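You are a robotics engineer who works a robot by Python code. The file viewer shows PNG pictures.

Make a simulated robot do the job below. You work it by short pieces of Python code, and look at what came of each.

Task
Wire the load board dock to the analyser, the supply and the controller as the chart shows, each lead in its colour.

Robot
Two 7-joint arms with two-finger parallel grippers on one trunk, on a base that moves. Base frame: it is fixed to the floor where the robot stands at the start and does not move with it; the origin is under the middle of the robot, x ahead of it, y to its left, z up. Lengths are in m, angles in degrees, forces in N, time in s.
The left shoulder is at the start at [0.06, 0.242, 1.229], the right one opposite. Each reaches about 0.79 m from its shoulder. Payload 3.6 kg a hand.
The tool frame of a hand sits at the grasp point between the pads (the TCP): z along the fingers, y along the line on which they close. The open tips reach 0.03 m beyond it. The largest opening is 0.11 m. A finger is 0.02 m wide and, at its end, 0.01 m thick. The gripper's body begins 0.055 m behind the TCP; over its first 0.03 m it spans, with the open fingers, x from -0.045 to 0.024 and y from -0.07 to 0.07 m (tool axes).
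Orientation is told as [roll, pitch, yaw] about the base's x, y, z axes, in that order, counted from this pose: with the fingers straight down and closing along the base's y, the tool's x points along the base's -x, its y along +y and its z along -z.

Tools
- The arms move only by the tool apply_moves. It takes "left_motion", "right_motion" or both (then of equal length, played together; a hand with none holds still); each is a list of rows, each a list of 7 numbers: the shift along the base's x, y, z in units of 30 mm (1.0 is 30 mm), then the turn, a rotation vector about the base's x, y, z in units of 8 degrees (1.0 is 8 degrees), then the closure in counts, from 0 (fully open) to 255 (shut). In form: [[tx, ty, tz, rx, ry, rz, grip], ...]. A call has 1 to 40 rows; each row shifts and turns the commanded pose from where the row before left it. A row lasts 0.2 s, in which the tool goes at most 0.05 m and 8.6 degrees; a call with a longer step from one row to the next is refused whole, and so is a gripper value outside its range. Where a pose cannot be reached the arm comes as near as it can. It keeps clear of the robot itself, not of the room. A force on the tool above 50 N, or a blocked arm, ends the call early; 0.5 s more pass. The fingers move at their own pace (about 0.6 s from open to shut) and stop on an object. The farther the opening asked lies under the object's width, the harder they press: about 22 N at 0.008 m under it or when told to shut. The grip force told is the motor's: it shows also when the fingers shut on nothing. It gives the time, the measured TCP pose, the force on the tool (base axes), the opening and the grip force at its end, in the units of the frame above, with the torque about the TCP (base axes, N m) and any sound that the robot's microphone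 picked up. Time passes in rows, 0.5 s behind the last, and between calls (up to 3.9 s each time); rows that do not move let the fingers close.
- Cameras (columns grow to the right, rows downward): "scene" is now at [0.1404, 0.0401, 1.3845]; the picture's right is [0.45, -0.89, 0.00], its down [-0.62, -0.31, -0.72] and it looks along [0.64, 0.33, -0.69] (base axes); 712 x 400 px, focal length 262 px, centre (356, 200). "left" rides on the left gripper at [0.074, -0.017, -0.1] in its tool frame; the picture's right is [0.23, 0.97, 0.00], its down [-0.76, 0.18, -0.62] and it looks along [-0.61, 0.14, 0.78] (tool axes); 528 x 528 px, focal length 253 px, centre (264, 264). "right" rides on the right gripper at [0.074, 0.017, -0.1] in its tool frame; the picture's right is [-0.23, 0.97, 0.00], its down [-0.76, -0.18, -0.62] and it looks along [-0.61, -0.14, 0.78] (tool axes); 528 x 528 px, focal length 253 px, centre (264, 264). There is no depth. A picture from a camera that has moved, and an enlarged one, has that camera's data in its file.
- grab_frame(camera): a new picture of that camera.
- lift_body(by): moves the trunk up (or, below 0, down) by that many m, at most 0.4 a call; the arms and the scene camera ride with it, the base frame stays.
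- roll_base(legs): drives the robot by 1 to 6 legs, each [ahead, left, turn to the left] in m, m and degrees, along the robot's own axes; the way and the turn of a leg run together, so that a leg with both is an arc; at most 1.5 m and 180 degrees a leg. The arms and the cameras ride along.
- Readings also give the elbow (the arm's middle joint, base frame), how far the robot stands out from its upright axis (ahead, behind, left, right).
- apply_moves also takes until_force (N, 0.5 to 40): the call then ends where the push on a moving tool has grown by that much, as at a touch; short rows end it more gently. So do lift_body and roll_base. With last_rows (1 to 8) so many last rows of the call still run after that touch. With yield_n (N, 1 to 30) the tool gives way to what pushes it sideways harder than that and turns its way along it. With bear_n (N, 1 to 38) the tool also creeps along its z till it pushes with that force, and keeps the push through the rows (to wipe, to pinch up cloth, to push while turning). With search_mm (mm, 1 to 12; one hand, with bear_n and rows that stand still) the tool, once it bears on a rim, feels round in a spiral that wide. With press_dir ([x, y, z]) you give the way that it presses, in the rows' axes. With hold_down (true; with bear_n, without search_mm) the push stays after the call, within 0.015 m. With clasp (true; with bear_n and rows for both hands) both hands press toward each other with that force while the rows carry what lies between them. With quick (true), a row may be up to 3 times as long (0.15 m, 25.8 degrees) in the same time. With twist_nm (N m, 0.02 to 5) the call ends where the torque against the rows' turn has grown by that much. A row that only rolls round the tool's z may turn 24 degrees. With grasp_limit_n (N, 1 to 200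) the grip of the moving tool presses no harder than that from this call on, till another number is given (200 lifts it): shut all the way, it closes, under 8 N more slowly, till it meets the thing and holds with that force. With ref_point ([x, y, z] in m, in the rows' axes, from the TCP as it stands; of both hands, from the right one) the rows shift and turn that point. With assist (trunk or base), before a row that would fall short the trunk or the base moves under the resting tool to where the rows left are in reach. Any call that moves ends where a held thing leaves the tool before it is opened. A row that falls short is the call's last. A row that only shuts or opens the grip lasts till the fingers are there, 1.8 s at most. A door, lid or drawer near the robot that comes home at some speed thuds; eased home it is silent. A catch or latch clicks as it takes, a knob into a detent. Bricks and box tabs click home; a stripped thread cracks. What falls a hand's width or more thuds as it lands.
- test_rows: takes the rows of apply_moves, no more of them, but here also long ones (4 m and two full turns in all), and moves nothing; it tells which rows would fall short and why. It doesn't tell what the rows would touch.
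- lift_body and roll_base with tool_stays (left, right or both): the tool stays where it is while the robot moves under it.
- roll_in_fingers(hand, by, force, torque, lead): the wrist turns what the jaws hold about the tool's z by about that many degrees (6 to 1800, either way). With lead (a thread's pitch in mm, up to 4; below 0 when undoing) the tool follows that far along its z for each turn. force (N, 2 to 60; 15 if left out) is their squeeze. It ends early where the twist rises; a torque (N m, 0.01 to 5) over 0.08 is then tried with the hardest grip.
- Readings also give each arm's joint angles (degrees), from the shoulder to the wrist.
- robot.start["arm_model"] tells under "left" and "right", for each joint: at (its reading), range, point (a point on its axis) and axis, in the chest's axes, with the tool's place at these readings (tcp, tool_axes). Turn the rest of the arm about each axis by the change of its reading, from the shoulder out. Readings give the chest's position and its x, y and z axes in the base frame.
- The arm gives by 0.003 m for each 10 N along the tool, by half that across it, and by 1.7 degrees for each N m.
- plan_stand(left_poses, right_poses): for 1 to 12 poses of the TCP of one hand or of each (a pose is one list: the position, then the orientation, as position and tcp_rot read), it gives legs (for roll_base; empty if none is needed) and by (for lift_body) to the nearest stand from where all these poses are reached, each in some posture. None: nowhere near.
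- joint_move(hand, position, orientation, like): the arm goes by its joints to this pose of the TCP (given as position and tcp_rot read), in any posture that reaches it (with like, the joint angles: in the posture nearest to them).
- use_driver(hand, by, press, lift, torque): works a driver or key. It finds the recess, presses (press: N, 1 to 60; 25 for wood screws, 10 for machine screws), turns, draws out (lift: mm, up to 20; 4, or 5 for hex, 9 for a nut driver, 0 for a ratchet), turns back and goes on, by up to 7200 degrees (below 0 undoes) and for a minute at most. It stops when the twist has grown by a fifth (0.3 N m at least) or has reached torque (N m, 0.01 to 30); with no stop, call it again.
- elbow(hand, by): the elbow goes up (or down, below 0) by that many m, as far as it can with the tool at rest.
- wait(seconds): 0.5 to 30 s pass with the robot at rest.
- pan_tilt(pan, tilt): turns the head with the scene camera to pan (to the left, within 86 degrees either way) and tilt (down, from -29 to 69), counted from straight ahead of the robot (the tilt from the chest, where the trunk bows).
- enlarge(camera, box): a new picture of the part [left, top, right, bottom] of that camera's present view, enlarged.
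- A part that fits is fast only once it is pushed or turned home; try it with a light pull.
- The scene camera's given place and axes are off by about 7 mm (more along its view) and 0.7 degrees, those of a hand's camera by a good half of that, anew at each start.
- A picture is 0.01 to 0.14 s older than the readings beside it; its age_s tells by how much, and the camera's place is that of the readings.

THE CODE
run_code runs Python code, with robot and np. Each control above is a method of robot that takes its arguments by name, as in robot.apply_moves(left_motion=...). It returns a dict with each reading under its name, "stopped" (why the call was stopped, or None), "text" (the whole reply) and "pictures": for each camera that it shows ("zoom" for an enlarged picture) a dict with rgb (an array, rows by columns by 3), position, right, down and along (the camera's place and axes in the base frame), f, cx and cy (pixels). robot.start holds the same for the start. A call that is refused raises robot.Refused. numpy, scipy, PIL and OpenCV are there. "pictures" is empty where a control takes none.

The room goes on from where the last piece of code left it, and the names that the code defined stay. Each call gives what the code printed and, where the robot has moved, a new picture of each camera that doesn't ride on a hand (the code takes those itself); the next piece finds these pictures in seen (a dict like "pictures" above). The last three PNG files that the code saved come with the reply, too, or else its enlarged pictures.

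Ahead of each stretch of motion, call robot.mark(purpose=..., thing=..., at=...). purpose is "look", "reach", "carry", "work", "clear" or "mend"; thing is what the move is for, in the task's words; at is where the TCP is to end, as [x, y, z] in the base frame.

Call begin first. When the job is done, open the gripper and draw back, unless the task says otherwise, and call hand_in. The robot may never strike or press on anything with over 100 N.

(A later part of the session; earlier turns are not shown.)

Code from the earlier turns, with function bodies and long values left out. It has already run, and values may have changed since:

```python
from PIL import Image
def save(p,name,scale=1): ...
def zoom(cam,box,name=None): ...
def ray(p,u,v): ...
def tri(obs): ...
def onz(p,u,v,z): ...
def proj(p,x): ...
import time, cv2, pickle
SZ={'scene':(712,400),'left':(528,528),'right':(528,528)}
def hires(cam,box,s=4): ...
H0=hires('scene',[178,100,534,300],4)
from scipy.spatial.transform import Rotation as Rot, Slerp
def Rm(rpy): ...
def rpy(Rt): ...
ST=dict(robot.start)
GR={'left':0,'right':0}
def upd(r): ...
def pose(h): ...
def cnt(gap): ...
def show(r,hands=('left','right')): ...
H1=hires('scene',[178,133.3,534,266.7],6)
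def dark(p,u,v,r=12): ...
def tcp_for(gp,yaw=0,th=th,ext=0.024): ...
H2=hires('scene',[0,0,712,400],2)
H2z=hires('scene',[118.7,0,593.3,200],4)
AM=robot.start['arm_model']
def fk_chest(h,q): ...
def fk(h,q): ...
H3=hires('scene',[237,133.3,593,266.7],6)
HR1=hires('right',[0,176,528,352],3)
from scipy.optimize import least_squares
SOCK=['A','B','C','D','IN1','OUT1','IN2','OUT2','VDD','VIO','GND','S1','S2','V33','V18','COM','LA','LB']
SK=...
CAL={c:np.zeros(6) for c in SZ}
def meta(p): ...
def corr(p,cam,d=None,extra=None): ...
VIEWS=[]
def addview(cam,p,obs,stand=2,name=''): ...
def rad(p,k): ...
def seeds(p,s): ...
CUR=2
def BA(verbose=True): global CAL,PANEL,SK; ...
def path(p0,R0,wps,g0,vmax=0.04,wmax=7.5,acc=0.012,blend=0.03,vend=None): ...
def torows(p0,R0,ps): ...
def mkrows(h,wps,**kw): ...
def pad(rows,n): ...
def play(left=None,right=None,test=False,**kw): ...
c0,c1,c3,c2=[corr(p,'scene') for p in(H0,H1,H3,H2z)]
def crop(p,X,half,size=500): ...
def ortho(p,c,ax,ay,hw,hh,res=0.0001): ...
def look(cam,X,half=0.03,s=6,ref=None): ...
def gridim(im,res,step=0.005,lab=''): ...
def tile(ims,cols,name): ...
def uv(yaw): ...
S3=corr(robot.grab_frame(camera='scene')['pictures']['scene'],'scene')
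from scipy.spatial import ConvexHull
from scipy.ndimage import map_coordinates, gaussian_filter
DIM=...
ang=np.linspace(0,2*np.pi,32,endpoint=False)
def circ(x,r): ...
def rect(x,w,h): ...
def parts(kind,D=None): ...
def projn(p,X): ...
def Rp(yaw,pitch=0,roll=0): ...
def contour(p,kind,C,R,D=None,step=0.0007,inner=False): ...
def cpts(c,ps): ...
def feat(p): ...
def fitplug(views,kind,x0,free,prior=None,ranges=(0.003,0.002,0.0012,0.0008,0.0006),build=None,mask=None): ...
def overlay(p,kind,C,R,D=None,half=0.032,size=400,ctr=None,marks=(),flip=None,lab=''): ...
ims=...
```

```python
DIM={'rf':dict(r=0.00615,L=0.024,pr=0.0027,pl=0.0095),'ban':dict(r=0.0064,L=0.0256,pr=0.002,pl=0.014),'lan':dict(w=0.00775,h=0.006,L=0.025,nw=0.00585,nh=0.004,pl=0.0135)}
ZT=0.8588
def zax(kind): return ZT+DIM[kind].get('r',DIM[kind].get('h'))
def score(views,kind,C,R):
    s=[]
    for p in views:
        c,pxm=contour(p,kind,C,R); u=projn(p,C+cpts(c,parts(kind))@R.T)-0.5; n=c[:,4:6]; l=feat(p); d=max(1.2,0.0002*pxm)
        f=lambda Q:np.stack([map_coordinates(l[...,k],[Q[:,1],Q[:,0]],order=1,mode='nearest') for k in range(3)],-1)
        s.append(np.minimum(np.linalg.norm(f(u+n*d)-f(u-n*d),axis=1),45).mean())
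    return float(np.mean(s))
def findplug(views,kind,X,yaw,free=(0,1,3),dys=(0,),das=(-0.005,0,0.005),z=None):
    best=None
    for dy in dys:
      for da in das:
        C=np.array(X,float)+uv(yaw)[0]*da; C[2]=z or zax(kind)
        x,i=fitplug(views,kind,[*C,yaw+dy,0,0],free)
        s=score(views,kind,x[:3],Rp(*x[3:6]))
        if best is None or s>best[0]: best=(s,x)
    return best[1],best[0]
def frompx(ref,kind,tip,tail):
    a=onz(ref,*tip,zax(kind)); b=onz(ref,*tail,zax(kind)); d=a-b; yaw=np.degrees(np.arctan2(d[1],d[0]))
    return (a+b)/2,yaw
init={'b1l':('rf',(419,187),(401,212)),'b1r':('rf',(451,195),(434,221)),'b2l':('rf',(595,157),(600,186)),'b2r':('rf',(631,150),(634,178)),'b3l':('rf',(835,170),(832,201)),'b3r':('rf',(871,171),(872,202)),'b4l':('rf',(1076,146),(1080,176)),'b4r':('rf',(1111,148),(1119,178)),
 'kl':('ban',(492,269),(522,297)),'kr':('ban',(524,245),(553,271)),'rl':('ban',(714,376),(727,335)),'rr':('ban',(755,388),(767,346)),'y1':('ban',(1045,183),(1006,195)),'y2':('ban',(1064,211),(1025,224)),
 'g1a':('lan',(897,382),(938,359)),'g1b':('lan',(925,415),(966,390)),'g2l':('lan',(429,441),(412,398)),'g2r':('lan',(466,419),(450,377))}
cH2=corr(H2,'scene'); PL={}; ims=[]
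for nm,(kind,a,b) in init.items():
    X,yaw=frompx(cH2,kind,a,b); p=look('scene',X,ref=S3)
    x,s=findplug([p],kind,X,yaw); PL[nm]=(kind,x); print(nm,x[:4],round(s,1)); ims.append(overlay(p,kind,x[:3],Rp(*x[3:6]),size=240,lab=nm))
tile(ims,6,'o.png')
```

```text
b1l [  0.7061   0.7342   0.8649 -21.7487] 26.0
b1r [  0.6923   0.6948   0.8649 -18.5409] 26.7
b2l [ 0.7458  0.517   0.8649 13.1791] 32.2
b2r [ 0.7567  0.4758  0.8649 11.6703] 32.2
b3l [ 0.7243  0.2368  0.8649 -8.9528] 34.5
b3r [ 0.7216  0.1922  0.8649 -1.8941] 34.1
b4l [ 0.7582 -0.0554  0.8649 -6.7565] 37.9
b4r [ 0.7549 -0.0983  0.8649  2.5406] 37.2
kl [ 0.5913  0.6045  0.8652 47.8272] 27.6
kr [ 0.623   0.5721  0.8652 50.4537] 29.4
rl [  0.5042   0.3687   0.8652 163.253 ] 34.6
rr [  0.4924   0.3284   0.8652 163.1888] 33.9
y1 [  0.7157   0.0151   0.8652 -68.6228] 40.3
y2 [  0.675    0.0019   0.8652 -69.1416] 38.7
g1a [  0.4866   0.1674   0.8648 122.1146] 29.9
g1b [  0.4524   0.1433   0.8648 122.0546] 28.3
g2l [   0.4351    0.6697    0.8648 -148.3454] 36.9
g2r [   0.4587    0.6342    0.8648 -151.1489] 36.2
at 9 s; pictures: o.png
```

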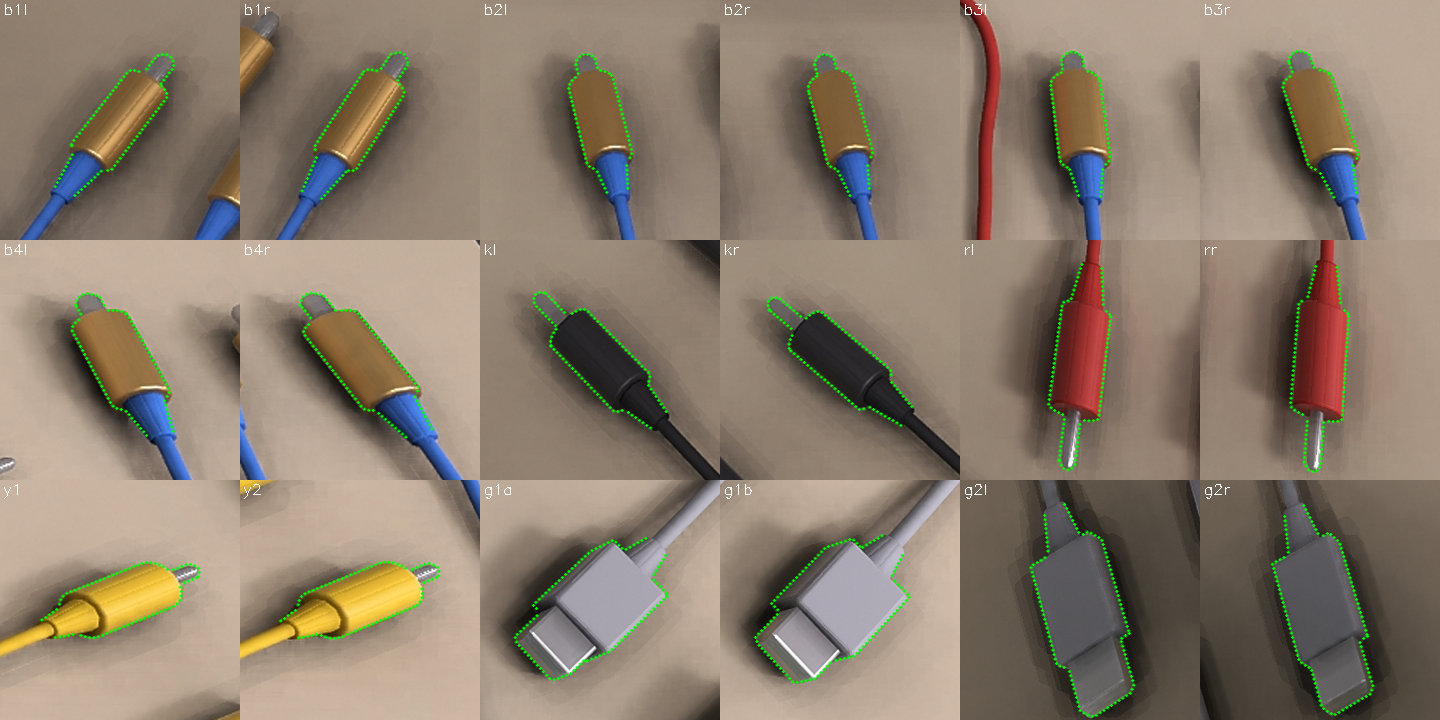

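```python
TH=25.
def grasp(x,back=0.010,clear=0.0015,th=None,zt=None):
    R=Rm([0,-(TH if th is None else th),x[3]]); K=np.array(x[:3])-uv(x[3])[0]*back; K[2]=(ZT if zt is None else zt)+clear
    return K-R@np.array([0.01,0,0.03]),R
def ik(h,p,R,q0,w=0.02,qref=None):
    rg=np.array(AM[h]['range'],float); q0=np.clip(q0,rg[:,0]+1e-3,rg[:,1]-1e-3); qref=q0 if qref is None else np.array(qref)
    def f(q):
        P,Q,_=fk(h,q); return np.concatenate([(P-p)*1000,np.degrees(Rot.from_matrix(Q@R.T).as_rotvec())*2,w*(q-qref)])
    s=least_squares(f,q0,bounds=(rg[:,0],rg[:,1])); return s.x,np.linalg.norm(s.fun[:6])
pg,Rg=grasp(PL['b2l'][1]); print(pg,rpy(Rg))
rl=mkrows('left',[(pg+[-0.02,0,0.07],Rg,cnt(0.032))])
pg3,Rg3=grasp(PL['b3l'][1])
rr=mkrows('right',[(pg3+[-0.07,-0.06,0.16],Rg3,cnt(0.032))])
play(left=rl,right=rr,test=True)
for h,rows in(('left',rl),('right',rr)):
    q=np.array(ST[h+'_joint angles']); p,R=pose(h)
    for row in rows:
        p=p+np.array(row[:3])*0.03; R=Rot.from_rotvec(np.radians(np.array(row[3:6])*8)).as_matrix()@R
        q,e=ik(h,p,R,q)
    print(h,q.round(0),e,fk(h,q)[2][3])
```

```text
[0.7325 0.5139 0.8917] [ -0.     -25.      13.1791]
15 rows: left hand would fall short: row 11, 12, 13, 14, 15 (row 11: joint 1, 2 at its end (1 is at the shoulder); short by 0.037 m and 2.0 degrees; another posture of the arm reaches the last pose; with assist the robot looks for a place from which the rows are in reach)
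left [-66. 147.  54. 119.  70. -43. 121.] 82.82200691262844 [0.5542 0.8791 1.2947]
right [ 122.   73. -119.  137. -139.   88. -130.] 0.00047425574703236417 [ 0.4011 -0.046   1.2655]
at 9 s; pictures: scene
```

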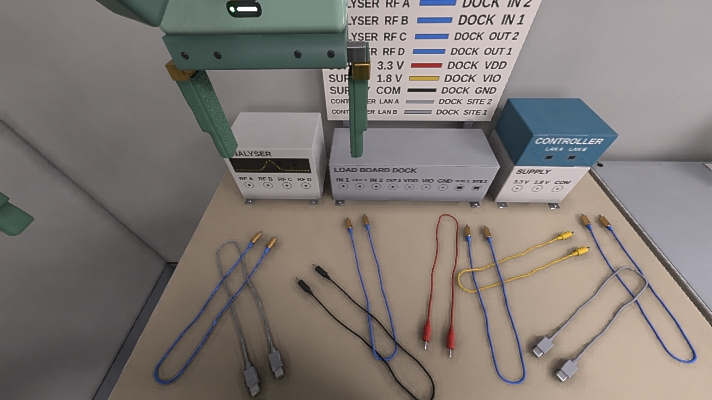

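```python
rng=np.random.default_rng(0)
def margin(h,q):
    rg=np.array(AM[h]['range'],float); return np.minimum(q-rg[:,0],rg[:,1]-q)
def branches(h,p,R,n=40):
    rg=np.array(AM[h]['range'],float); out=[]
    for i in range(n):
        q,e=ik(h,p,R,rng.uniform(rg[:,0],rg[:,1]),w=1e-4)
        if e<0.5: out.append(q)
    return sorted(out,key=lambda q:(np.sign(q[5]),fk(h,q)[2][3][2]))
for h,p,R in(('left',pg+[-0.02,0,0.07],Rg),('right',pg3+[0.03,0.05,0.05],Rg3)):
    print(h)
    for q in branches(h,p,R,24): print(q.round(0),'m',margin(h,q).min().round(0),'elb',fk(h,q)[2][3].round(2))
```

```text
left
[  28.  -23.  -25.  101.   24. -138.   82.] m 0.0 elb [0.42 0.6  0.97]
[  27.  -23.  -25.  101.   24. -138.   81.] m 0.0 elb [0.41 0.6  0.97]
[  27.  -23.  -25.  101.   24. -138.   81.] m 0.0 elb [0.41 0.6  0.97]
[  43.   -1.  -46.  101.   68. -151.  122.] m 13.0 elb [0.49 0.7  0.99]
[  56.    9.  -62.  101.   80. -141.  132.] m 23.0 elb [0.54 0.75 1.04]
[ 129.  -13. -147.  101.  102.  -42.  131.] m 0.0 elb [0.55 0.64 1.37]
[ 129.  -13. -147.  101.  102.  -42.  131.] m 0.0 elb [0.55 0.64 1.37]
[ 28. -23. -25. 101.  99. 138. 156.] m 0.0 elb [0.42 0.6  0.97]
[  94.   13. -104.  101. -150.   98. -104.] m 14.0 elb [0.6  0.77 1.21]
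[ 101.   11. -113.  101. -141.   89.  -96.] m 23.0 elb [0.6  0.76 1.24]
[ 105.    9. -117.  101. -136.   84.  -92.] m 28.0 elb [0.6  0.75 1.26]
right
[  42.   29.  -40.  110.   70. -125.   96.] m 34.0 elb [0.47 0.11 1.01]
[  67.   43.  -75.  110.   76. -102.  105.] m 34.0 elb [0.51 0.05 1.11]
[  70.   43.  -78.  110.   77. -100.  106.] m 34.0 elb [0.51 0.05 1.12]
[  89.   43. -102.  110.   78.  -86.  110.] m 34.0 elb [0.53 0.05 1.19]
[  96.   42. -111.  110.   78.  -79.  111.] m 34.0 elb [0.54 0.06 1.22]
[ 111.   34. -132.  110.   78.  -63.  115.] m 15.0 elb [0.56 0.09 1.28]
[ 27. -23.   8. 110. 110. 125. 129.] m 0.0 elb [0.42 0.36 0.97]
[ 33.  16. -25. 110. 143. 134. 166.] m 6.0 elb [0.45 0.17 0.97]
[  42.   29.  -40.  110.  162.  125. -172.] m 0.0 elb [0.47 0.11 1.01]
[ 111.   34. -132.  110. -137.   64. -100.] m 15.0 elb [0.56 0.09 1.28]
[ 120.   25. -145.  110. -130.   50.  -88.] m 2.0 elb [0.56 0.13 1.32]
at 9 s; pictures: none, as the robot has not moved
```

```python
PSI=-np.degrees(np.arctan(PANEL[1]))
def insx(k,kind,out=0.0):
    a=uv(PSI)[0]; return np.array([*(SK[k]-a*(DIM[kind]['L']/2+out)),PSI,0,0])
def inspose(k,kind,out=0.0,th=None):
    x=insx(k,kind,out); return grasp(x,zt=x[2]-(zax(kind)-ZT),th=th)
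def bestm(h,p,R,sg,n=14):
    rg=np.array(AM[h]['range'],float); best=None
    for i in range(n):
        q0=np.array([rng.uniform(30,120),rng.uniform(0,70),rng.uniform(-130,-30),90,80 if sg<0 else -130,sg*100,rng.uniform(-170,170)])
        q,e=ik(h,p,R,q0,w=1e-3)
        if e<0.7 and np.sign(q[5])==sg and (q[4]>0)==(sg<0):
            m=margin(h,q).min()
            if best is None or m>best[0]: best=(round(m),q.round(0))
    return best
for nm in ['b3l','b4r','kl','rl','rr','y2','g1a','g1b','g2l','g2r']:
    p,R=grasp(PL[nm][1]); print(nm,bestm('right',p,R,-1),bestm('right',p,R,1))
for k in ['D','OUT1','OUT2','GND','COM','LB']:
    p,R=inspose(k,'rf'); print(k,bestm('right',p,R,-1),bestm('right',p,R,1))
for nm in ['b1l','b2r','kl','g2l']:
    p,R=grasp(PL[nm][1]); print('L',nm,bestm('left',p,R,-1),bestm('left',p,R,1))
for k in ['A','IN1','IN2']:
    p,R=inspose(k,'rf'); print('L',k,bestm('left',p,R,-1),bestm('left',p,R,1))
```

```text
b3l (31, array([ 77.,  52., -98., 113.,  67., -81., 105.])) (14, array([ 104.,   44., -133.,  113., -149.,   62.,  -98.]))
b4r (64, array([ 31.,  60., -19.,  66.,  89., -74.,   5.])) (18, array([  57.,   72.,  -68.,   66., -104.,   55.,  154.]))
kl (28, array([ 61.,   5., -89., 105.,  65., -97.,  80.])) (18, array([  95.,   -4., -120.,  105., -146.,   63., -117.]))
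rl (26, array([  45.,   36.,  -63.,  118.,  122., -128.,  -44.])) (26, array([  86.,   38., -111.,  118., -107.,   79.,   70.]))
rr (22, array([  47.,   45.,  -66.,  122.,  120., -119.,  -52.])) (21, array([  69.,   48.,  -93.,  123., -121.,   96.,   61.]))
y2 (38, array([  32.,   63.,  -39.,  103.,   75., -109.,  134.])) (15, array([ 105.,   66., -132.,  103., -143.,   77.,  -82.]))
g1a (20, array([ -11.,   63.,   -0.,  124.,  118., -109.,  -57.])) (20, array([  55.,   86.,  -82.,  124., -105.,   74.,   67.]))
g1b (18, array([  70.,   93., -101.,  126.,  116.,  -71.,  -78.])) (18, array([  94.,   94., -124.,  126., -105.,   73.,   62.]))
g2l None None
g2r (1, array([  61.,  -22.,  -88.,   69.,  124., -131.,  -68.])) (1, array([  66.,  -22.,  -92.,   69., -140.,  124.,   22.]))
D None None
OUT1 (29, array([  73.,    6.,  -77.,   75.,   73., -100.,   99.])) (28, array([  94.,    5., -108.,   75., -136.,   77., -120.]))
OUT2 (44, array([ 79.,  21., -86.,  87.,  78., -92.,  98.])) (27, array([  96.,   19., -110.,   87., -137.,   74., -120.]))
GND (48, array([ 66.,  38., -69.,  96.,  75., -95.,  84.])) (28, array([  97.,   38., -113.,   96., -136.,   67., -127.]))
COM (64, array([ 58.,  63., -56.,  80.,  88., -73.,  36.])) (0, array([  52.,   61.,  -46.,   80., -138.,   77.,  172.]))
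LB (56, array([ 57.,  60., -37.,  88.,  93., -99.,  47.])) (0, array([ 121.,   65., -128.,   88., -106.,   61., -172.]))
L b1l (29, array([  92.,   58., -117.,  115.,   65.,  -53.,   67.])) (20, array([  85.,   59., -108.,  115., -144.,   58., -146.]))
L b2r (28, array([  73.,    5.,  -91.,   82.,   74., -101.,  123.])) (22, array([  96.,   -1., -121.,   82., -134.,   75.,  -94.]))
L kl (13, array([  65.,   23.,  -93.,  120.,  101., -146., -159.])) (17, array([ 102.,    9., -130.,  120., -142.,   94.,  -42.]))
L g2l (8, array([  21.,   52.,  -45.,  136.,  114., -121.,  -41.])) (8, array([  85.,   58., -118.,  136., -116.,   71.,   86.]))
L A (51, array([ 56.,  43., -52.,  93.,  75., -93.,  65.])) (29, array([  94.,   48., -108.,   93., -131.,   63., -143.]))
L IN1 (39, array([ 86.,  16., -97.,  83.,  81., -84.,  98.])) (30, array([ 100.,   12., -117.,   83., -129.,   68., -118.]))
L IN2 (24, array([ 82.,   1., -91.,  70.,  79., -90.,  99.])) (24, array([  90.,    1., -103.,   70., -140.,   81., -126.]))
at 9 s; pictures: none, as the robot has not moved
```

```python
pr=np.array([0.66,0.0,1.07]); Rr=Rm([0,-TH,-7])
q,e=ik('right',pr,Rr,np.array([50,60,-50,100,85,-95,50.])); print(q.round(),e)
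robot.mark(purpose='reach',thing='blue lead at the right',at=list(map(float,pr)))
r=upd(robot.joint_move(hand='right',position=list(map(float,pr)),orientation=[0,-TH,-7],like=list(map(float,q)))); show(r,['right'])
pl=pg+[-0.05,0.02,0.15]
q,e=ik('left',pl,Rg,np.array([80,18,-85,101,82,-115,125.])); print(q.round(),e)
robot.mark(purpose='reach',thing='blue lead for RF B to IN 1',at=list(map(float,pl)))
r=upd(robot.joint_move(hand='left',position=list(map(float,pl)),orientation=list(map(float,rpy(Rg))),like=list(map(float,q)))); show(r,['left'])
print(r['chest position'])
```

```text
[ 56.  94. -49. 115. 103. -80.  54.] 0.011613911928022037
stopped: None clock 13.2
right [0.6604, 0.0003, 1.0698] [-0.2, -24.9, -7.1] F [0.3, 0.4, -0.2] T [-0.02, -0.02, 0.01] gap 0.1097 gf 0.1 q [58.5, 94.4, -51.9, 114.7, 102.7, -79.9, 53.8] elb [0.3011, -0.0708, 1.2489]
[  93.   19.  -89.  113.  104. -121.  146.] 0.011033821990076322
Traceback (most recent call last):
  File "code25", line 9, in <module>
    r=upd(robot.joint_move(hand='left',position=list(map(float,pl)),orientation=list(map(float,rpy(Rg))),like=list(map(float,q)))); show(r,['left'])
          ~~~~~~~~~~~~~~~~^^^^^^^^^^^^^^^^^^^^^^^^^^^^^^^^^^^^^^^^^^^^^^^^^^^^^^^^^^^^^^^^^^^^^^^^^^^^^^^^^^^^^^^^^^^^^^^^^^^^^^^
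Refused: it found no way there; nothing moved
at 13 s; pictures: scene
```

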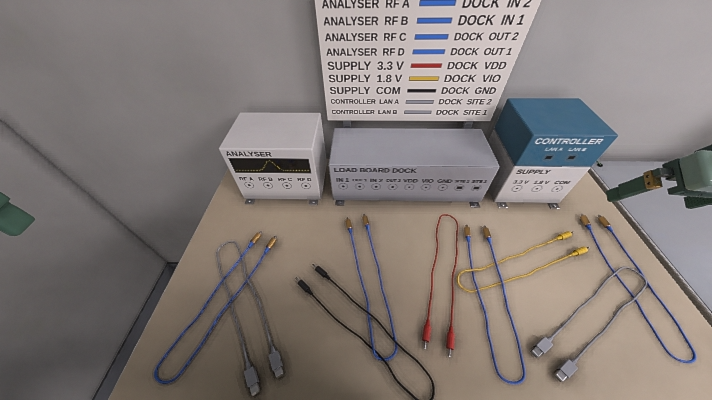

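```python
def jdev(h,q0,q1):
    P=np.array([fk(h,q0+(q1-q0)*t)[0] for t in np.linspace(0,1,25)]); a,b=P[0],P[-1]
    t=np.clip((P-a)@(b-a)/np.sum((b-a)**2),0,1); return np.linalg.norm(P-(a+t[:,None]*(b-a)),axis=1).max().round(3),(P[:,2].min()-min(a[2],b[2])).round(3),P[:,0].min().round(2)
q0=np.array(ST['left_joint angles'])
for p in [pl,np.array([0.68,0.62,1.05]),np.array([0.66,0.70,1.05]),np.array([0.66,0.78,1.05])]:
    for q3 in (-40,-65,-90,-115):
        q,e=ik('left',p,Rg,np.array([-q3*0.8+15,35,q3,105,85,-105,110.]),w=0.05); print(p,q.round(),round(e,2),jdev('left',q0,q))
```

```text
[0.6825 0.5339 1.0417] [  83.   18.  -79.  113.  106. -135.  150.] 0.2 (np.float64(0.14), np.float64(-0.029), np.float64(0.51))
[0.6825 0.5339 1.0417] [  90.   19.  -86.  113.  104. -125.  147.] 0.14 (np.float64(0.132), np.float64(-0.022), np.float64(0.51))
[0.6825 0.5339 1.0417] [  99.   19.  -96.  113.  103. -112.  144.] 0.1 (np.float64(0.121), np.float64(-0.013), np.float64(0.51))
[0.6825 0.5339 1.0417] [ 110.   17. -107.  113.  103.  -98.  141.] 0.06 (np.float64(0.108), np.float64(-0.004), np.float64(0.51))
[0.68 0.62 1.05] [  79.   34.  -72.  123.  107. -136.  143.] 0.2 (np.float64(0.123), np.float64(-0.022), np.float64(0.51))
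[0.68 0.62 1.05] [  87.   35.  -81.  123.  104. -125.  140.] 0.13 (np.float64(0.118), np.float64(-0.018), np.float64(0.51))
[0.68 0.62 1.05] [  99.   36.  -94.  123.  102. -111.  137.] 0.08 (np.float64(0.109), np.float64(-0.013), np.float64(0.51))
[0.68 0.62 1.05] [ 111.   34. -108.  123.  100.  -97.  134.] 0.05 (np.float64(0.098), np.float64(-0.008), np.float64(0.51))
[0.66 0.7  1.05] [  70.   49.  -61.  132.  106. -134.  133.] 0.18 (np.float64(0.108), np.float64(-0.013), np.float64(0.51))
[0.66 0.7  1.05] [  80.   52.  -74.  132.  103. -123.  130.] 0.1 (np.float64(0.106), np.float64(-0.011), np.float64(0.51))
[0.66 0.7  1.05] [  96.   53.  -91.  132.  100. -110.  128.] 0.05 (np.float64(0.101), np.float64(-0.01), np.float64(0.51))
[0.66 0.7  1.05] [ 112.   51. -110.  132.   97.  -96.  126.] 0.04 (np.float64(0.094), np.float64(-0.008), np.float64(0.51))
[0.66 0.78 1.05] [  55.   61.  -44.  132.  101. -126.  113.] 0.08 (np.float64(0.087), np.float64(-0.002), np.float64(0.51))
[0.66 0.78 1.05] [  71.   66.  -63.  132.   98. -114.  111.] 0.03 (np.float64(0.091), np.float64(-0.002), np.float64(0.51))
[0.66 0.78 1.05] [  91.   68.  -86.  132.   96. -103.  110.] 0.04 (np.float64(0.094), np.float64(-0.004), np.float64(0.51))
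[0.66 0.78 1.05] [ 112.   67. -109.  132.   94.  -93.  109.] 0.06 (np.float64(0.093), np.float64(-0.007), np.float64(0.51))
at 13 s; pictures: none, as the robot has not moved
```

```python
done=False
for p,q3 in [(pg+[-0.035,0.0,0.10],-105),(np.array([0.69,0.60,1.0]),-105),(np.array([0.68,0.72,1.02]),-90)]:
    q,e=ik('left',p,Rg,np.array([-q3*0.8+15,25,q3,105,85,-95,120.]),w=0.03); print(p,q.round(),round(e,2),jdev('left',q0,q))
    try:
        robot.mark(purpose='reach',thing='blue lead for RF B to IN 1',at=list(map(float,p)))
        r=upd(robot.joint_move(hand='left',position=list(map(float,p)),orientation=list(map(float,rpy(Rg))),like=list(map(float,q)))); show(r,['left']); break
    except robot.Refused as ex: print(ex)
print(ST['chest position'])
```

```text
[0.6975 0.5139 0.9917] [ 100.   13. -106.  106.   95.  -98.  140.] 0.02 (np.float64(0.127), np.float64(-0.005), np.float64(0.51))
it found no way there; nothing moved
[0.69 0.6  1.  ] [ 102.   30. -107.  118.   92.  -97.  136.] 0.01 (np.float64(0.113), np.float64(-0.004), np.float64(0.51))
it found no way there; nothing moved
[0.68 0.72 1.02] [  92.   55.  -92.  128.   91. -103.  120.] 0.01 (np.float64(0.107), np.float64(-0.005), np.float64(0.51))
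stopped: None clock 16.2
left [0.6798, 0.7197, 1.0194] [0.0, -24.8, 13.1] F [0.1, 0.1, 0.3] T [0.02, -0.01, 0.0] gap 0.1098 gf 0.1 q [90.5, 55.0, -91.4, 127.8, 91.4, -103.7, 120.0] elb [0.4886, 0.969, 1.2109]
[0.27, 0.4858, 1.2333]
at 16 s; pictures: scene
```

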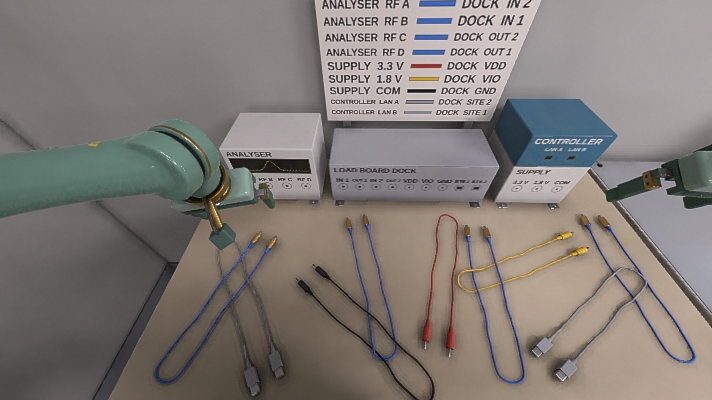

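```python
def hview(cam,keys=None,name='',s=4,add=True,dbg=True,skip=()):
    """observe all visible sockets from a camera"""
    base=robot.grab_frame(camera=cam)['pictures'][cam]; ref=corr(base,cam); W,H=SZ[cam]
    ks=[k for k in (keys or SOCK) if k not in skip and (SK[k]-ref['position'])@ref['along']>0.02 and 8<proj(ref,SK[k])[0]<W-8 and 8<proj(ref,SK[k])[1]<H-8]
    if not ks: return ref,{}
    U=np.array([proj(ref,SK[k]) for k in ks]); big=hires(cam,[*(U.min(0)-12),*(U.max(0)+12)],s); cb=corr(big,cam)
    obs={}; ims=[]; e1,e2=uv(PSI)[1],np.array([0,0,-1.])
    for k in ks:
        res=0.0002; o=ortho(cb,SK[k],e1,e2,0.02,0.02,res); g=o.astype(np.float32).max(2)
        T=sock_template(k,res); m=cv2.matchTemplate(g,T,cv2.TM_CCOEFF_NORMED); _,mx,_,loc=cv2.minMaxLoc(m)
        ok=mx>0.6 and 0<loc[0]<m.shape[1]-1 and 0<loc[1]<m.shape[0]-1
        if ok:
            f=lambda a,b,c:0.5*(a-c)/(a-2*b+c)
            dx=loc[0]+f(*m[loc[1],loc[0]-1:loc[0]+2])-(m.shape[1]-1)/2; dy=loc[1]+f(*m[loc[1]-1:loc[1]+2,loc[0]])-(m.shape[0]-1)/2
            obs[k]=tuple(proj(cb,SK[k]+e1*dx*res+e2*dy*res))
            if dbg: print(k,'%.2f'%mx,'right %.2f down %.2f mm'%(dx*res*1000,dy*res*1000),end=' | ')
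        ims.append(gridim(o,res,lab=k+('' if ok else ' x')))
    if dbg: print(); tile(ims,8,'sock_%s.png'%cam)
    if add and len(obs)>=2: addview(cam,big,obs,2,name)
    return cb,obs
def sock_template(k,res):
    n=int(round(0.028/res)); xs=(np.arange(n)-(n-1)/2)*res; X,Y=np.meshgrid(xs,xs); r=np.hypot(X,Y); T=np.ones((n,n),np.float32)
    T[np.abs(r-0.0108)<0.0005]=0.6
    if k[0] in 'SL': T[(np.abs(X)<0.0062)&(np.abs(Y)<0.0044)]=0.2
    else: T[r<(0.0032 if k in SOCK[:8] else 0.0023)]=0.2
    return cv2.GaussianBlur(T,(0,0),1.5)
cb,obs=hview('left',name='L2')
cb2,obs=hview('right',name='R2')
Lb=robot.grab_frame(camera='left')['pictures']['left']
p,R=pose('left'); ims=[]
for h in('left','right'):
  p,R=pose(h)
  for sy in(-1,1):
    g=ST[h+'_finger_gap']/2; mk=[p+R@np.array([sx*0.01,sy*g,z]) for sx in(-1,1) for z in(0.03,0.02,0.01)]
    q=look(h,p+R@np.array([0,sy*g,0.022]),half=0.02); q=crop(q,p+R@np.array([0,sy*g,0.022]),0.02,400); im=q['rgb'].copy()
    for X in mk: u=proj(q,X); cv2.drawMarker(im,(int(u[0]),int(u[1])),(255,0,255),cv2.MARKER_CROSS,9,1)
    ims.append(im)
tile(ims,4,'f.png')
```

```text
A 0.97 right -1.51 down -0.52 mm | B 0.97 right -1.76 down -0.48 mm | 
S1 0.72 right 2.45 down -0.83 mm | S2 0.97 right 2.05 down -0.99 mm | V33 0.75 right 1.97 down -1.18 mm | V18 0.95 right 1.91 down -1.37 mm | COM 0.95 right 1.85 down -1.48 mm | LB 0.94 right 1.57 down -1.26 mm |
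at 16 s; pictures: sock_left.png, sock_right.png, f.png
```

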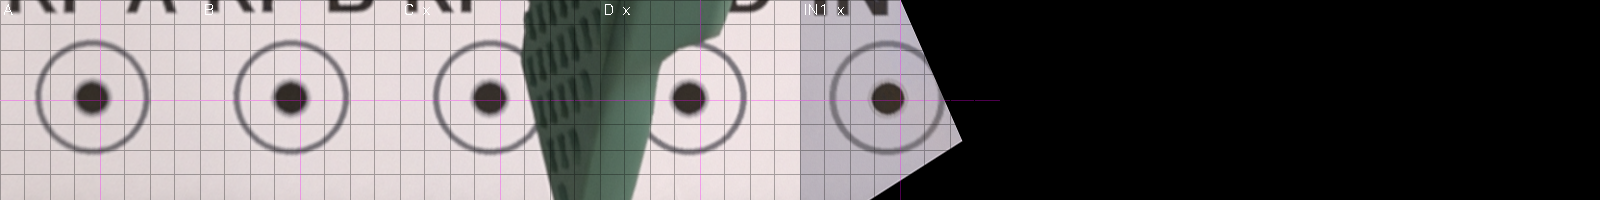

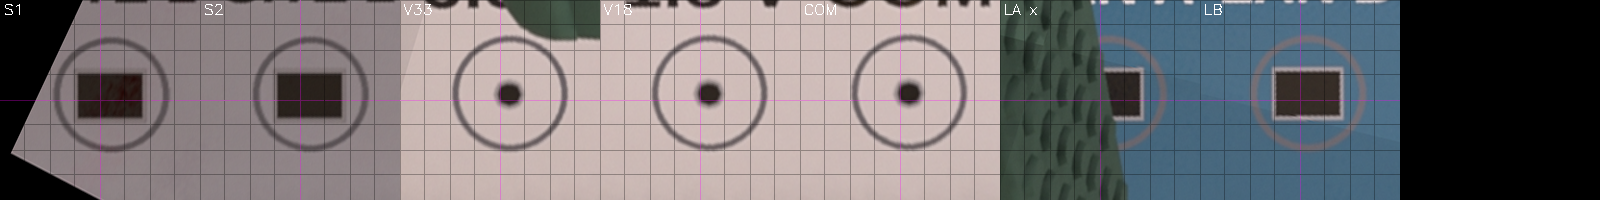

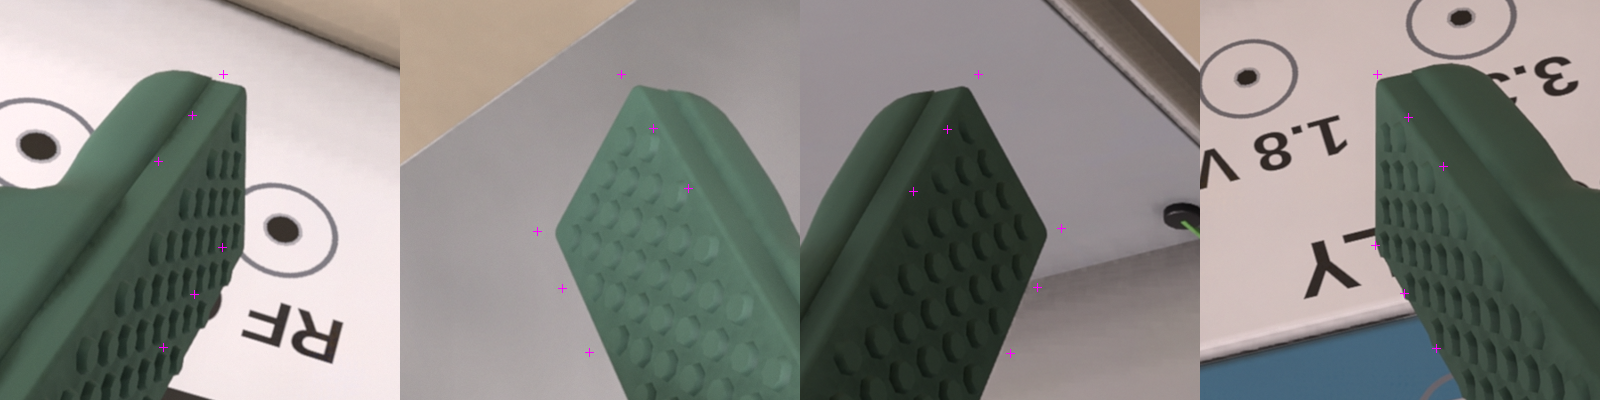

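```python
TOBS=[]
pts={('left',-1):[(246,86),(244,250)],('left',1):[(239,84),(155,234)],('right',-1):[(170,85),(248,234)],('right',1):[(176,82),(176,240)]}
for (h,sy),(a,b) in pts.items():
    p,R=pose(h); g=ST[h+'_finger_gap']/2; X=p+R@np.array([0,sy*g,0.022]); q=look(h,X,half=0.02); qc=crop(q,X,0.02,400)
    raw=dict(q['raw']); raw.update(f=qc['f'],cx=qc['cx'],cy=qc['cy'])
    for sx,u in((1,a),(-1,b)): TOBS.append((h,raw,p,R,sx,sy,g,u))
def BA(verbose=True):
    global CAL,SK,PANEL,FING,PSI
    cams=list(SZ); nv=len(VIEWS); stands=sorted({v['stand'] for v in VIEWS}-{CUR})
    def unpack(x):
        cal={c:x[6*i:6*i+6] for i,c in enumerate(cams)}; o=18
        pan=x[o:o+4]; o+=4
        sk={k:x[o+3*i:o+3*i+3] for i,k in enumerate(SOCK)}; o+=3*len(SOCK)
        st={s:x[o+3*i:o+3*i+3] for i,s in enumerate(stands)}; o+=3*len(stands)
        fg=x[o:o+3]; o+=3
        return cal,pan,sk,st,fg,x[o:].reshape(nv,6)
    def res(x,rep=False):
        cal,pan,sk,st,fg,ve=unpack(x); r=[]
        for c in cams:
            s=(0.005,0.012) if c=='scene' else (0.003,0.006)
            r+=list(cal[c][:3]/s[0])+list(cal[c][3:]/s[1])
        for k in SOCK:
            r+=[(sk[k][0]-pan[0]-pan[1]*(sk[k][1]-0.37))/0.0001,(sk[k][2]-(pan[3] if k[0]=='L' else pan[2]))/0.0001]
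        for grp,sp in ((SOCK[:4],0.048),(SOCK[4:13],0.041),(SOCK[13:16],0.048)):
            ys=np.array([sk[k][1] for k in grp]); r+=list(np.diff(ys,2)/0.00005)
        for s in stands: r+=list(st[s]/np.array([0.001,0.001,0.001]))
        r+=list(fg/np.array([0.001,0.0005,0.001]))
        for h,raw,p,R,sx,sy,g,u in TOBS:
            q=corr(raw,h,cal[h]); X=p+R@np.array([sx*(0.01+fg[0]),sy*(g+fg[1]),0.03+fg[2]])
            r+=list((proj(q,X)-np.array(u))/(0.0003*q['f']/np.linalg.norm(X-q['position'])))
        for v,e in zip(VIEWS,ve):
            r+=list(e[:3]/0.0004)+list(e[3:]/0.0012)
            q=corr(v['p'],v['cam'],cal[v['cam']],e); ks=list(v['obs']); X=np.array([sk[k] for k in ks])
            if v['stand']!=CUR:
                a=st[v['stand']]; c0=np.array([0.15,0.37,0]); X=Rot.from_rotvec([0,0,a[2]]).apply(X-c0)+c0+np.array([a[0],a[1],0])
            sig=np.hypot(0.3,0.00006*q['f']/np.linalg.norm(X-q['position'],axis=1))
            rr=((projn(q,X)-np.array([v['obs'][k] for k in ks]))/sig[:,None]).ravel(); r+=list(rr)
            if rep and (verbose>1 or v in VIEWS[-4:]): print(v['name'],v['cam'],'rms/sig %.2f'%np.sqrt(np.mean(rr**2)),'e',(e[:3]*1000).round(2),np.degrees(e[3:]).round(2))
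        return np.array(r)
    for i,v in enumerate(VIEWS): v['i']=i
    x0=np.concatenate([CAL[c] for c in cams]+[PANEL]+[SK[k] for k in SOCK]+[np.zeros(3*len(stands)+3),np.zeros(6*nv)])
    s=least_squares(res,x0,x_scale=1e-3,loss='soft_l1',f_scale=2.0,max_nfev=25)
    cal,pan,sk,st,FING,ve=unpack(s.x); CAL={c:cal[c].copy() for c in cams}; SK={k:sk[k].copy() for k in SOCK}; PANEL=pan.copy(); PSI=-np.degrees(np.arctan(PANEL[1]))
    verbose=2 if verbose else 0
    if verbose:
        res(s.x,True); cov=np.linalg.pinv(s.jac.T@s.jac); sd=np.sqrt(np.diag(cov))
        for i,c in enumerate(cams): print(c,(CAL[c][:3]*1000).round(1),np.degrees(CAL[c][3:]).round(2),'sd',(sd[6*i:6*i+3]*1000).round(1))
        print('panel',pan,'sd',sd[18:22],'fing',FING*1000,'y IN2',SK['IN2'][1].round(4),'sd y',sd[22+3*6+1].round(4))
BA()
```

```text
H0 scene rms/sig 0.08 e [ 0.01  0.02 -0.07] [-0.01  0.01 -0.02]
H1 scene rms/sig 0.10 e [0.01 0.02 0.01] [-0.01 -0.01  0.  ]
H3 scene rms/sig 0.14 e [-0.01 -0.05  0.06] [ 0. -0.  0.]
H2 scene rms/sig 0.10 e [-0.02 -0.02 -0.03] [0.01 0.   0.01]
HR1 right rms/sig 0.14 e [-0.27  0.21  0.03] [-0.07 -0.09 -0.09]
HL1 left rms/sig 0.24 e [ 0.24  0.08 -0.02] [-0.02  0.04 -0.  ]
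L2 left rms/sig 0.10 e [-0.13 -0.08  0.01] [ 0.01 -0.02 -0.  ]
R2 right rms/sig 0.52 e [ 0.14 -0.24 -0.14] [0.06 0.07 0.05]
scene [-1.  -3.  -4.9] [-1.03 -0.94  0.1 ] sd [0.8 0.7 0.9]
left [-3.5  0.2 -2.3] [-0.16  0.07  0.09] sd [0.3 0.7 0.9]
right [ 1.1 -0.9  0.6] [-0.16 -0.06 -0.  ] sd [0.3 0.6 0.9]
panel [0.8254 0.0179 0.914  1.012 ] sd [0.0009 0.0013 0.0009 0.0009] fing [-0.4464  0.37   -0.3929] y IN2 0.4496 sd y 0.0004
at 16 s; pictures: 143_zoom.png, 145_zoom.png, 147_zoom.png
```

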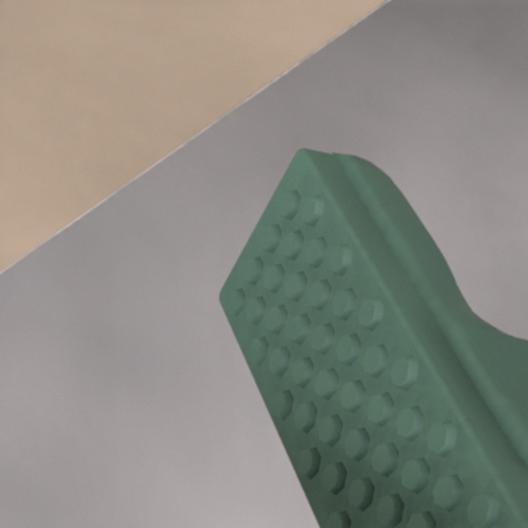

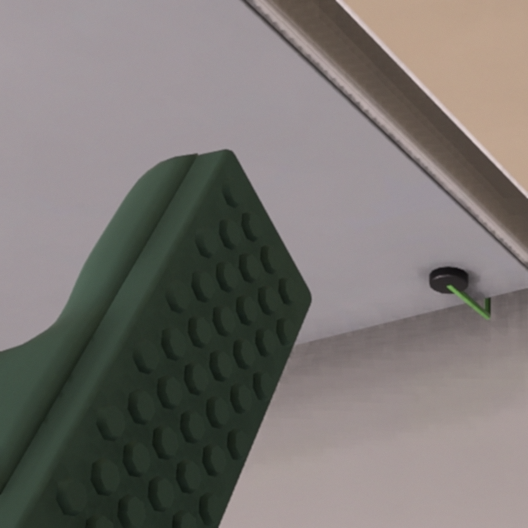

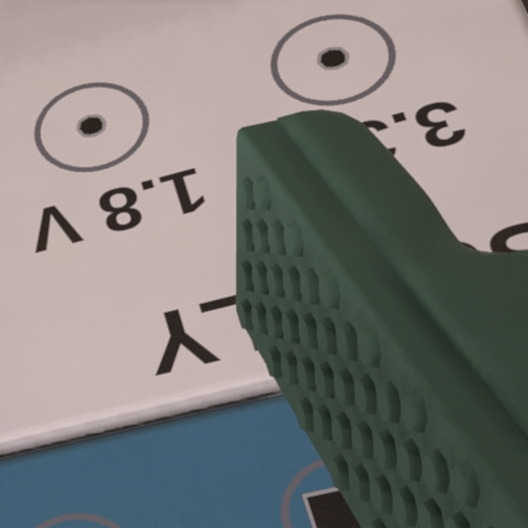

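```python
ZT=PANEL[2]-0.0547
def refit(nm,cams=('scene',),free=(0,1,3),extra=(),name='o.png',**kw):
    kind,x=PL[nm]; vs=[look(c,x[:3],half=0.035) for c in cams]
    x2,s=findplug(vs+list(extra),kind,x[:3],x[3],free=free,**kw); print(nm,x2[:5],'moved',((x2[:3]-x[:3])*1000).round(1),'score %.1f'%s)
    PL[nm]=(kind,x2); tile([overlay(v,kind,x2[:3],Rp(*x2[3:6]),size=360,lab=nm+' '+v['cam']) for v in vs],4,name); return vs
def recor(q): 
    r=corr({**q['raw'],'rgb':q['rgb']},q['cam']); r['raw']=q['raw']; return r
sv=refit('b1l')
pg,Rg=grasp(PL['b1l'][1]); up=np.array([0,0,1.])
robot.mark(purpose='reach',thing='blue lead for RF B',at=list(map(float,pg)))
rows=mkrows('left',[(pg+up*0.03,Rg,cnt(0.030))])
r=play(left=rows)
vs=refit('b1l',cams=('left',),extra=sv,free=(0,1,2,3),das=(0,))
```

```text
b1l [  0.7064   0.7341   0.8654 -21.5314   0.    ] moved [ 0.3 -0.2  0.5] score 26.1
stopped: None clock 18.1
left [0.6942, 0.7395, 0.9215] [0.1, -25.1, -21.3] F [0.0, 0.0, 0.0] T [-0.01, 0.0, 0.01] gap 0.0301 gf 0.1 q [74.2, 61.9, -90.3, 118.0, 72.6, -68.5, 62.3] elb [0.4484, 0.9913, 1.1655]
  > left joints allow a turn about the tool's z of: [240.0, -110.0]
b1l [  0.7018   0.7345   0.8672 -21.5882   0.    ] moved [-4.7  0.5  1.8] score 27.8
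at 18 s; pictures: scene, o.png
```

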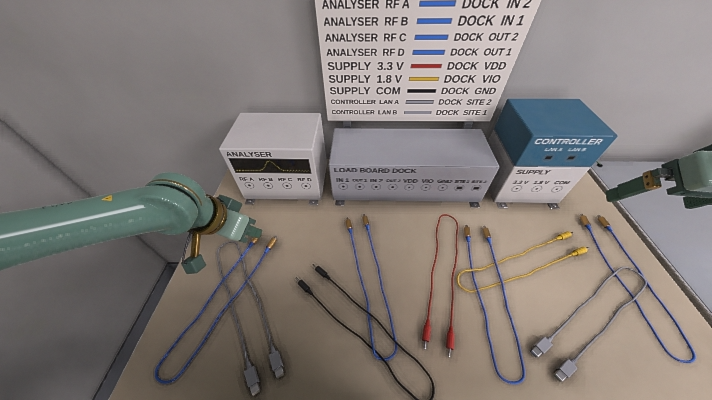

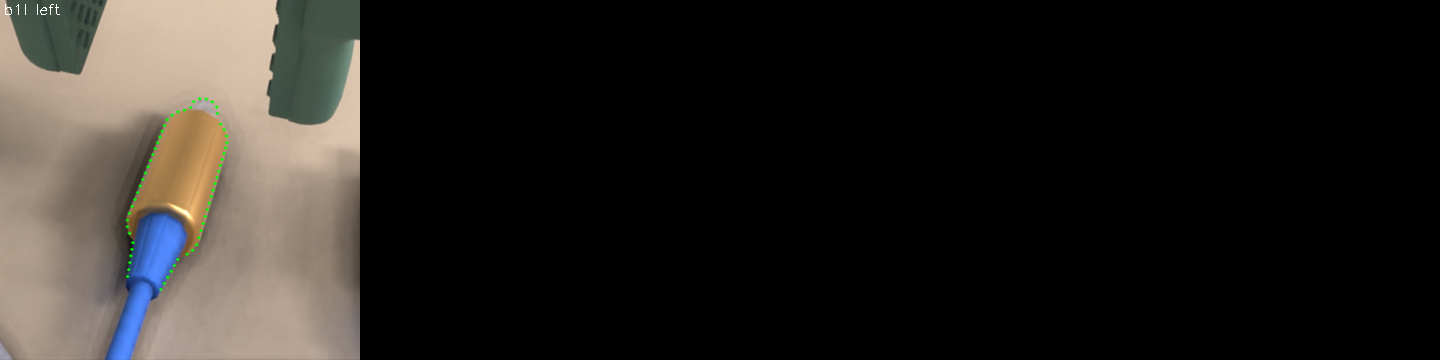

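```python
x,s=findplug(vs,'rf',PL['b1l'][1][:3]+[0.002,0,0],-21.5,das=(-0.002,0,0.002)); print(x,s)
x2,s=findplug(sv,'rf',x[:3],x[3],das=(0,)); print(x2,s)
PL['b1l']=('rf',x)
tile([overlay(v,'rf',x[:3],Rp(*x[3:6]),size=400,half=0.028) for v in vs+sv+[corr(H0,'scene')]],3,'o.png')
```

```text
[  0.7033   0.7343   0.8654 -21.2927   0.       0.    ] 30.402786254882812
[  0.7064   0.734    0.8654 -21.637    0.       0.    ] 26.087663650512695
at 18 s; pictures: o.png
```

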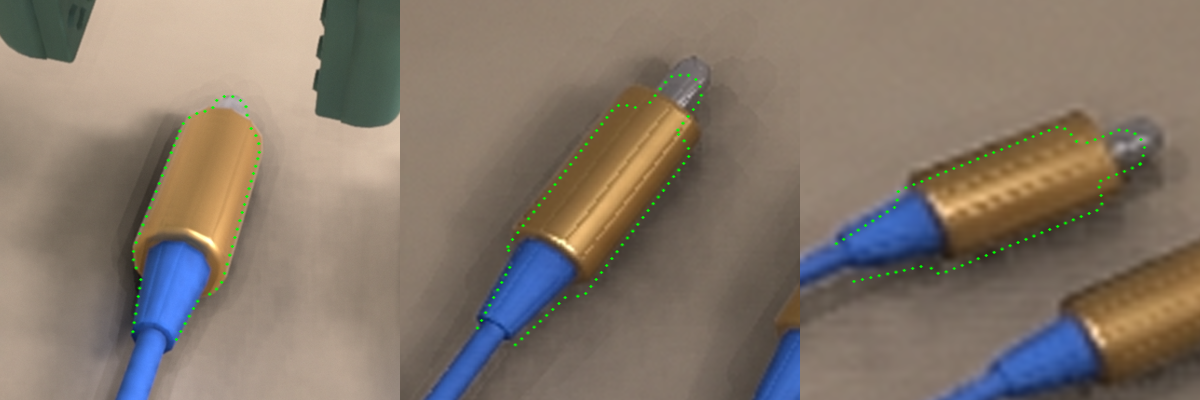

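```python
print(vs[0]['age_s'],vs[0]['raw']['position'])
r=robot.grab_frame(camera='left'); print(r['text'],r.keys(), r['pictures']['left']['age_s'],r['pictures']['left']['position'])
vs=refit('b1l',cams=('left',),das=(0,0.003))
cb,obs=hview('left',name='L3')
```

```text
0.02 [0.5857 0.7626 0.9819]
taken dict_keys(['stopped', 'text', 'taken', 'pictures']) 0.02 [0.5857 0.7626 0.9819]
b1l [  0.7033   0.7344   0.8654 -21.2773   0.    ] moved [-0.  0.  0.] score 29.7
IN2 0.97 right 1.25 down 1.52 mm |
at 18 s; pictures: o.png, sock_left.png
```

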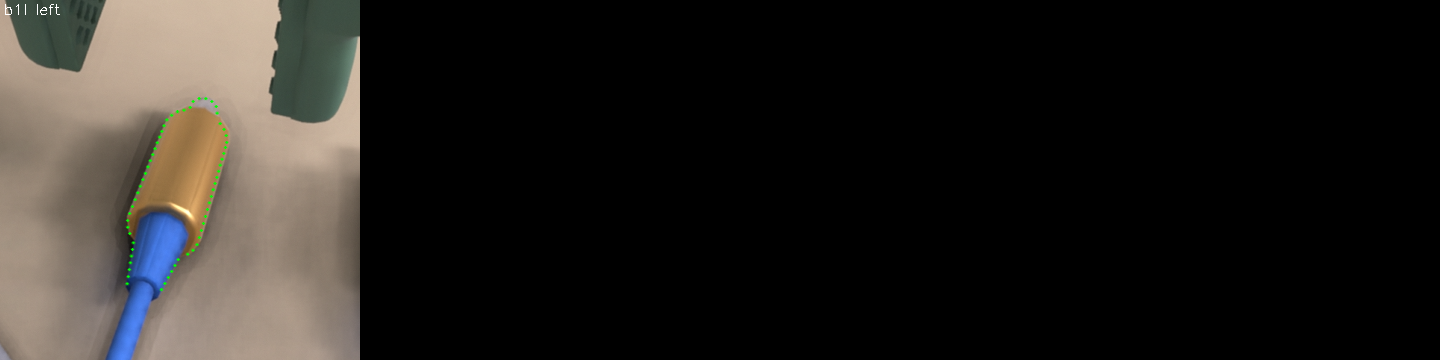

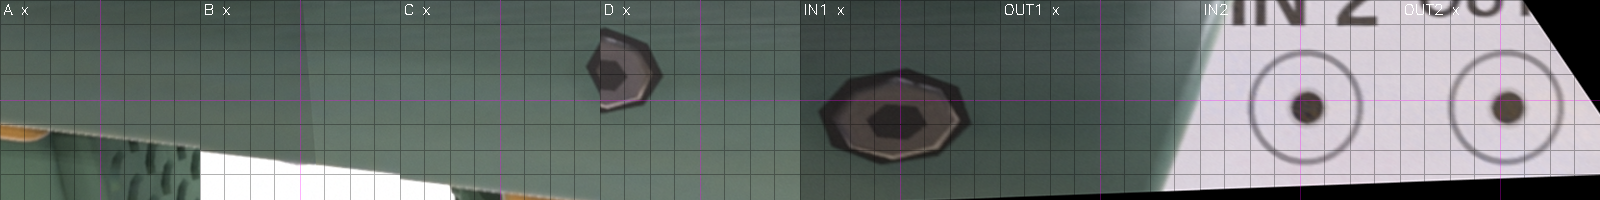

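```python
xh=np.array([0.7058,0.7342,zax('rf'),-21.4,0,0]); pg,Rg=grasp(xh,clear=0)
p0,R0=pose('left')
ps=path(p0,R0,[(pg+up*0.005,Rg,GR['left'])],GR['left'],vmax=0.005,acc=0.004)
ps+=[(pg+up*(0.005-0.001*i),Rg,GR['left']) for i in range(1,11)]
rows=torows(p0,R0,ps)+[[0,0,0.0018/0.03,0,0,0,GR['left']]]
r=play(left=rows,until_force=3,last_rows=1); print(pg)
```

```text
stopped: None clock 21.8
left [0.6933, 0.7387, 0.8937] [0.1, -25.0, -21.6] F [-0.1, 0.3, 0.1] T [0.02, 0.03, 0.01] gap 0.0301 gf 0.0 q [70.4, 60.5, -91.0, 115.4, 67.8, -64.8, 61.4] elb [0.4485, 0.9857, 1.1508]
  > left joints allow a turn about the tool's z of: [250.0, -110.0]
  > a touch in row 14; it went on from row 17
[0.6931 0.7392 0.8907]
at 22 s; pictures: scene
```

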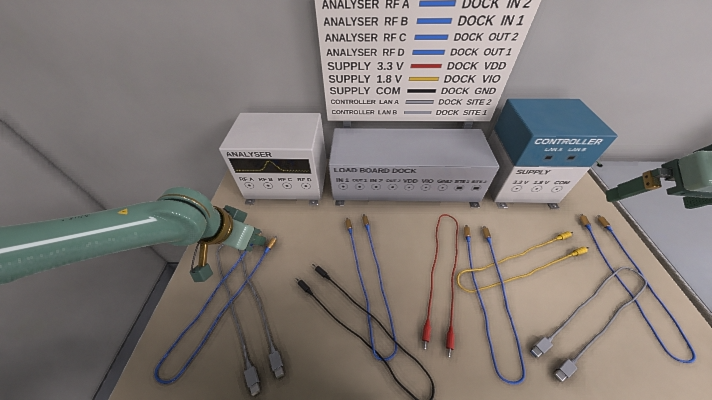

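```python
PL['b1l']=('rf',xh.copy())
vs=refit('b1l',cams=('left',),das=(-0.002,0,0.002))
x=PL['b1l'][1]
xz,i=fitplug(vs,'rf',x,[0,1,2,3],ranges=(0.001,0.0008,0.0006)); print(xz,i)
p,R=pose('left'); print('plug in tool',R.T@(x[:3]-p))
g=ST['left_finger_gap']/2; mk=[p+R@np.array([sx*0.01,sy*g,0.03]) for sx in(-1,1) for sy in(-1,1)]
sc=look('scene',x[:3])
tile([overlay(vs[0],'rf',x[:3],Rp(*x[3:6]),size=520,marks=mk),overlay(sc,'rf',xh[:3],Rp(*xh[3:6]),size=520,marks=mk)],2,'o.png')
```

```text
b1l [  0.7058   0.734    0.8654 -21.6466   0.    ] moved [-0.  -0.2  0. ] score 32.4
[  0.7034   0.7344   0.8672 -21.7241   0.       0.    ] {'med': 0.6764231869771662, 'sd': array([0.0008, 0.0002, 0.0005, 0.2497])}
plug in tool [-0.0001  0.0002  0.0313]
at 22 s; pictures: o.png
```

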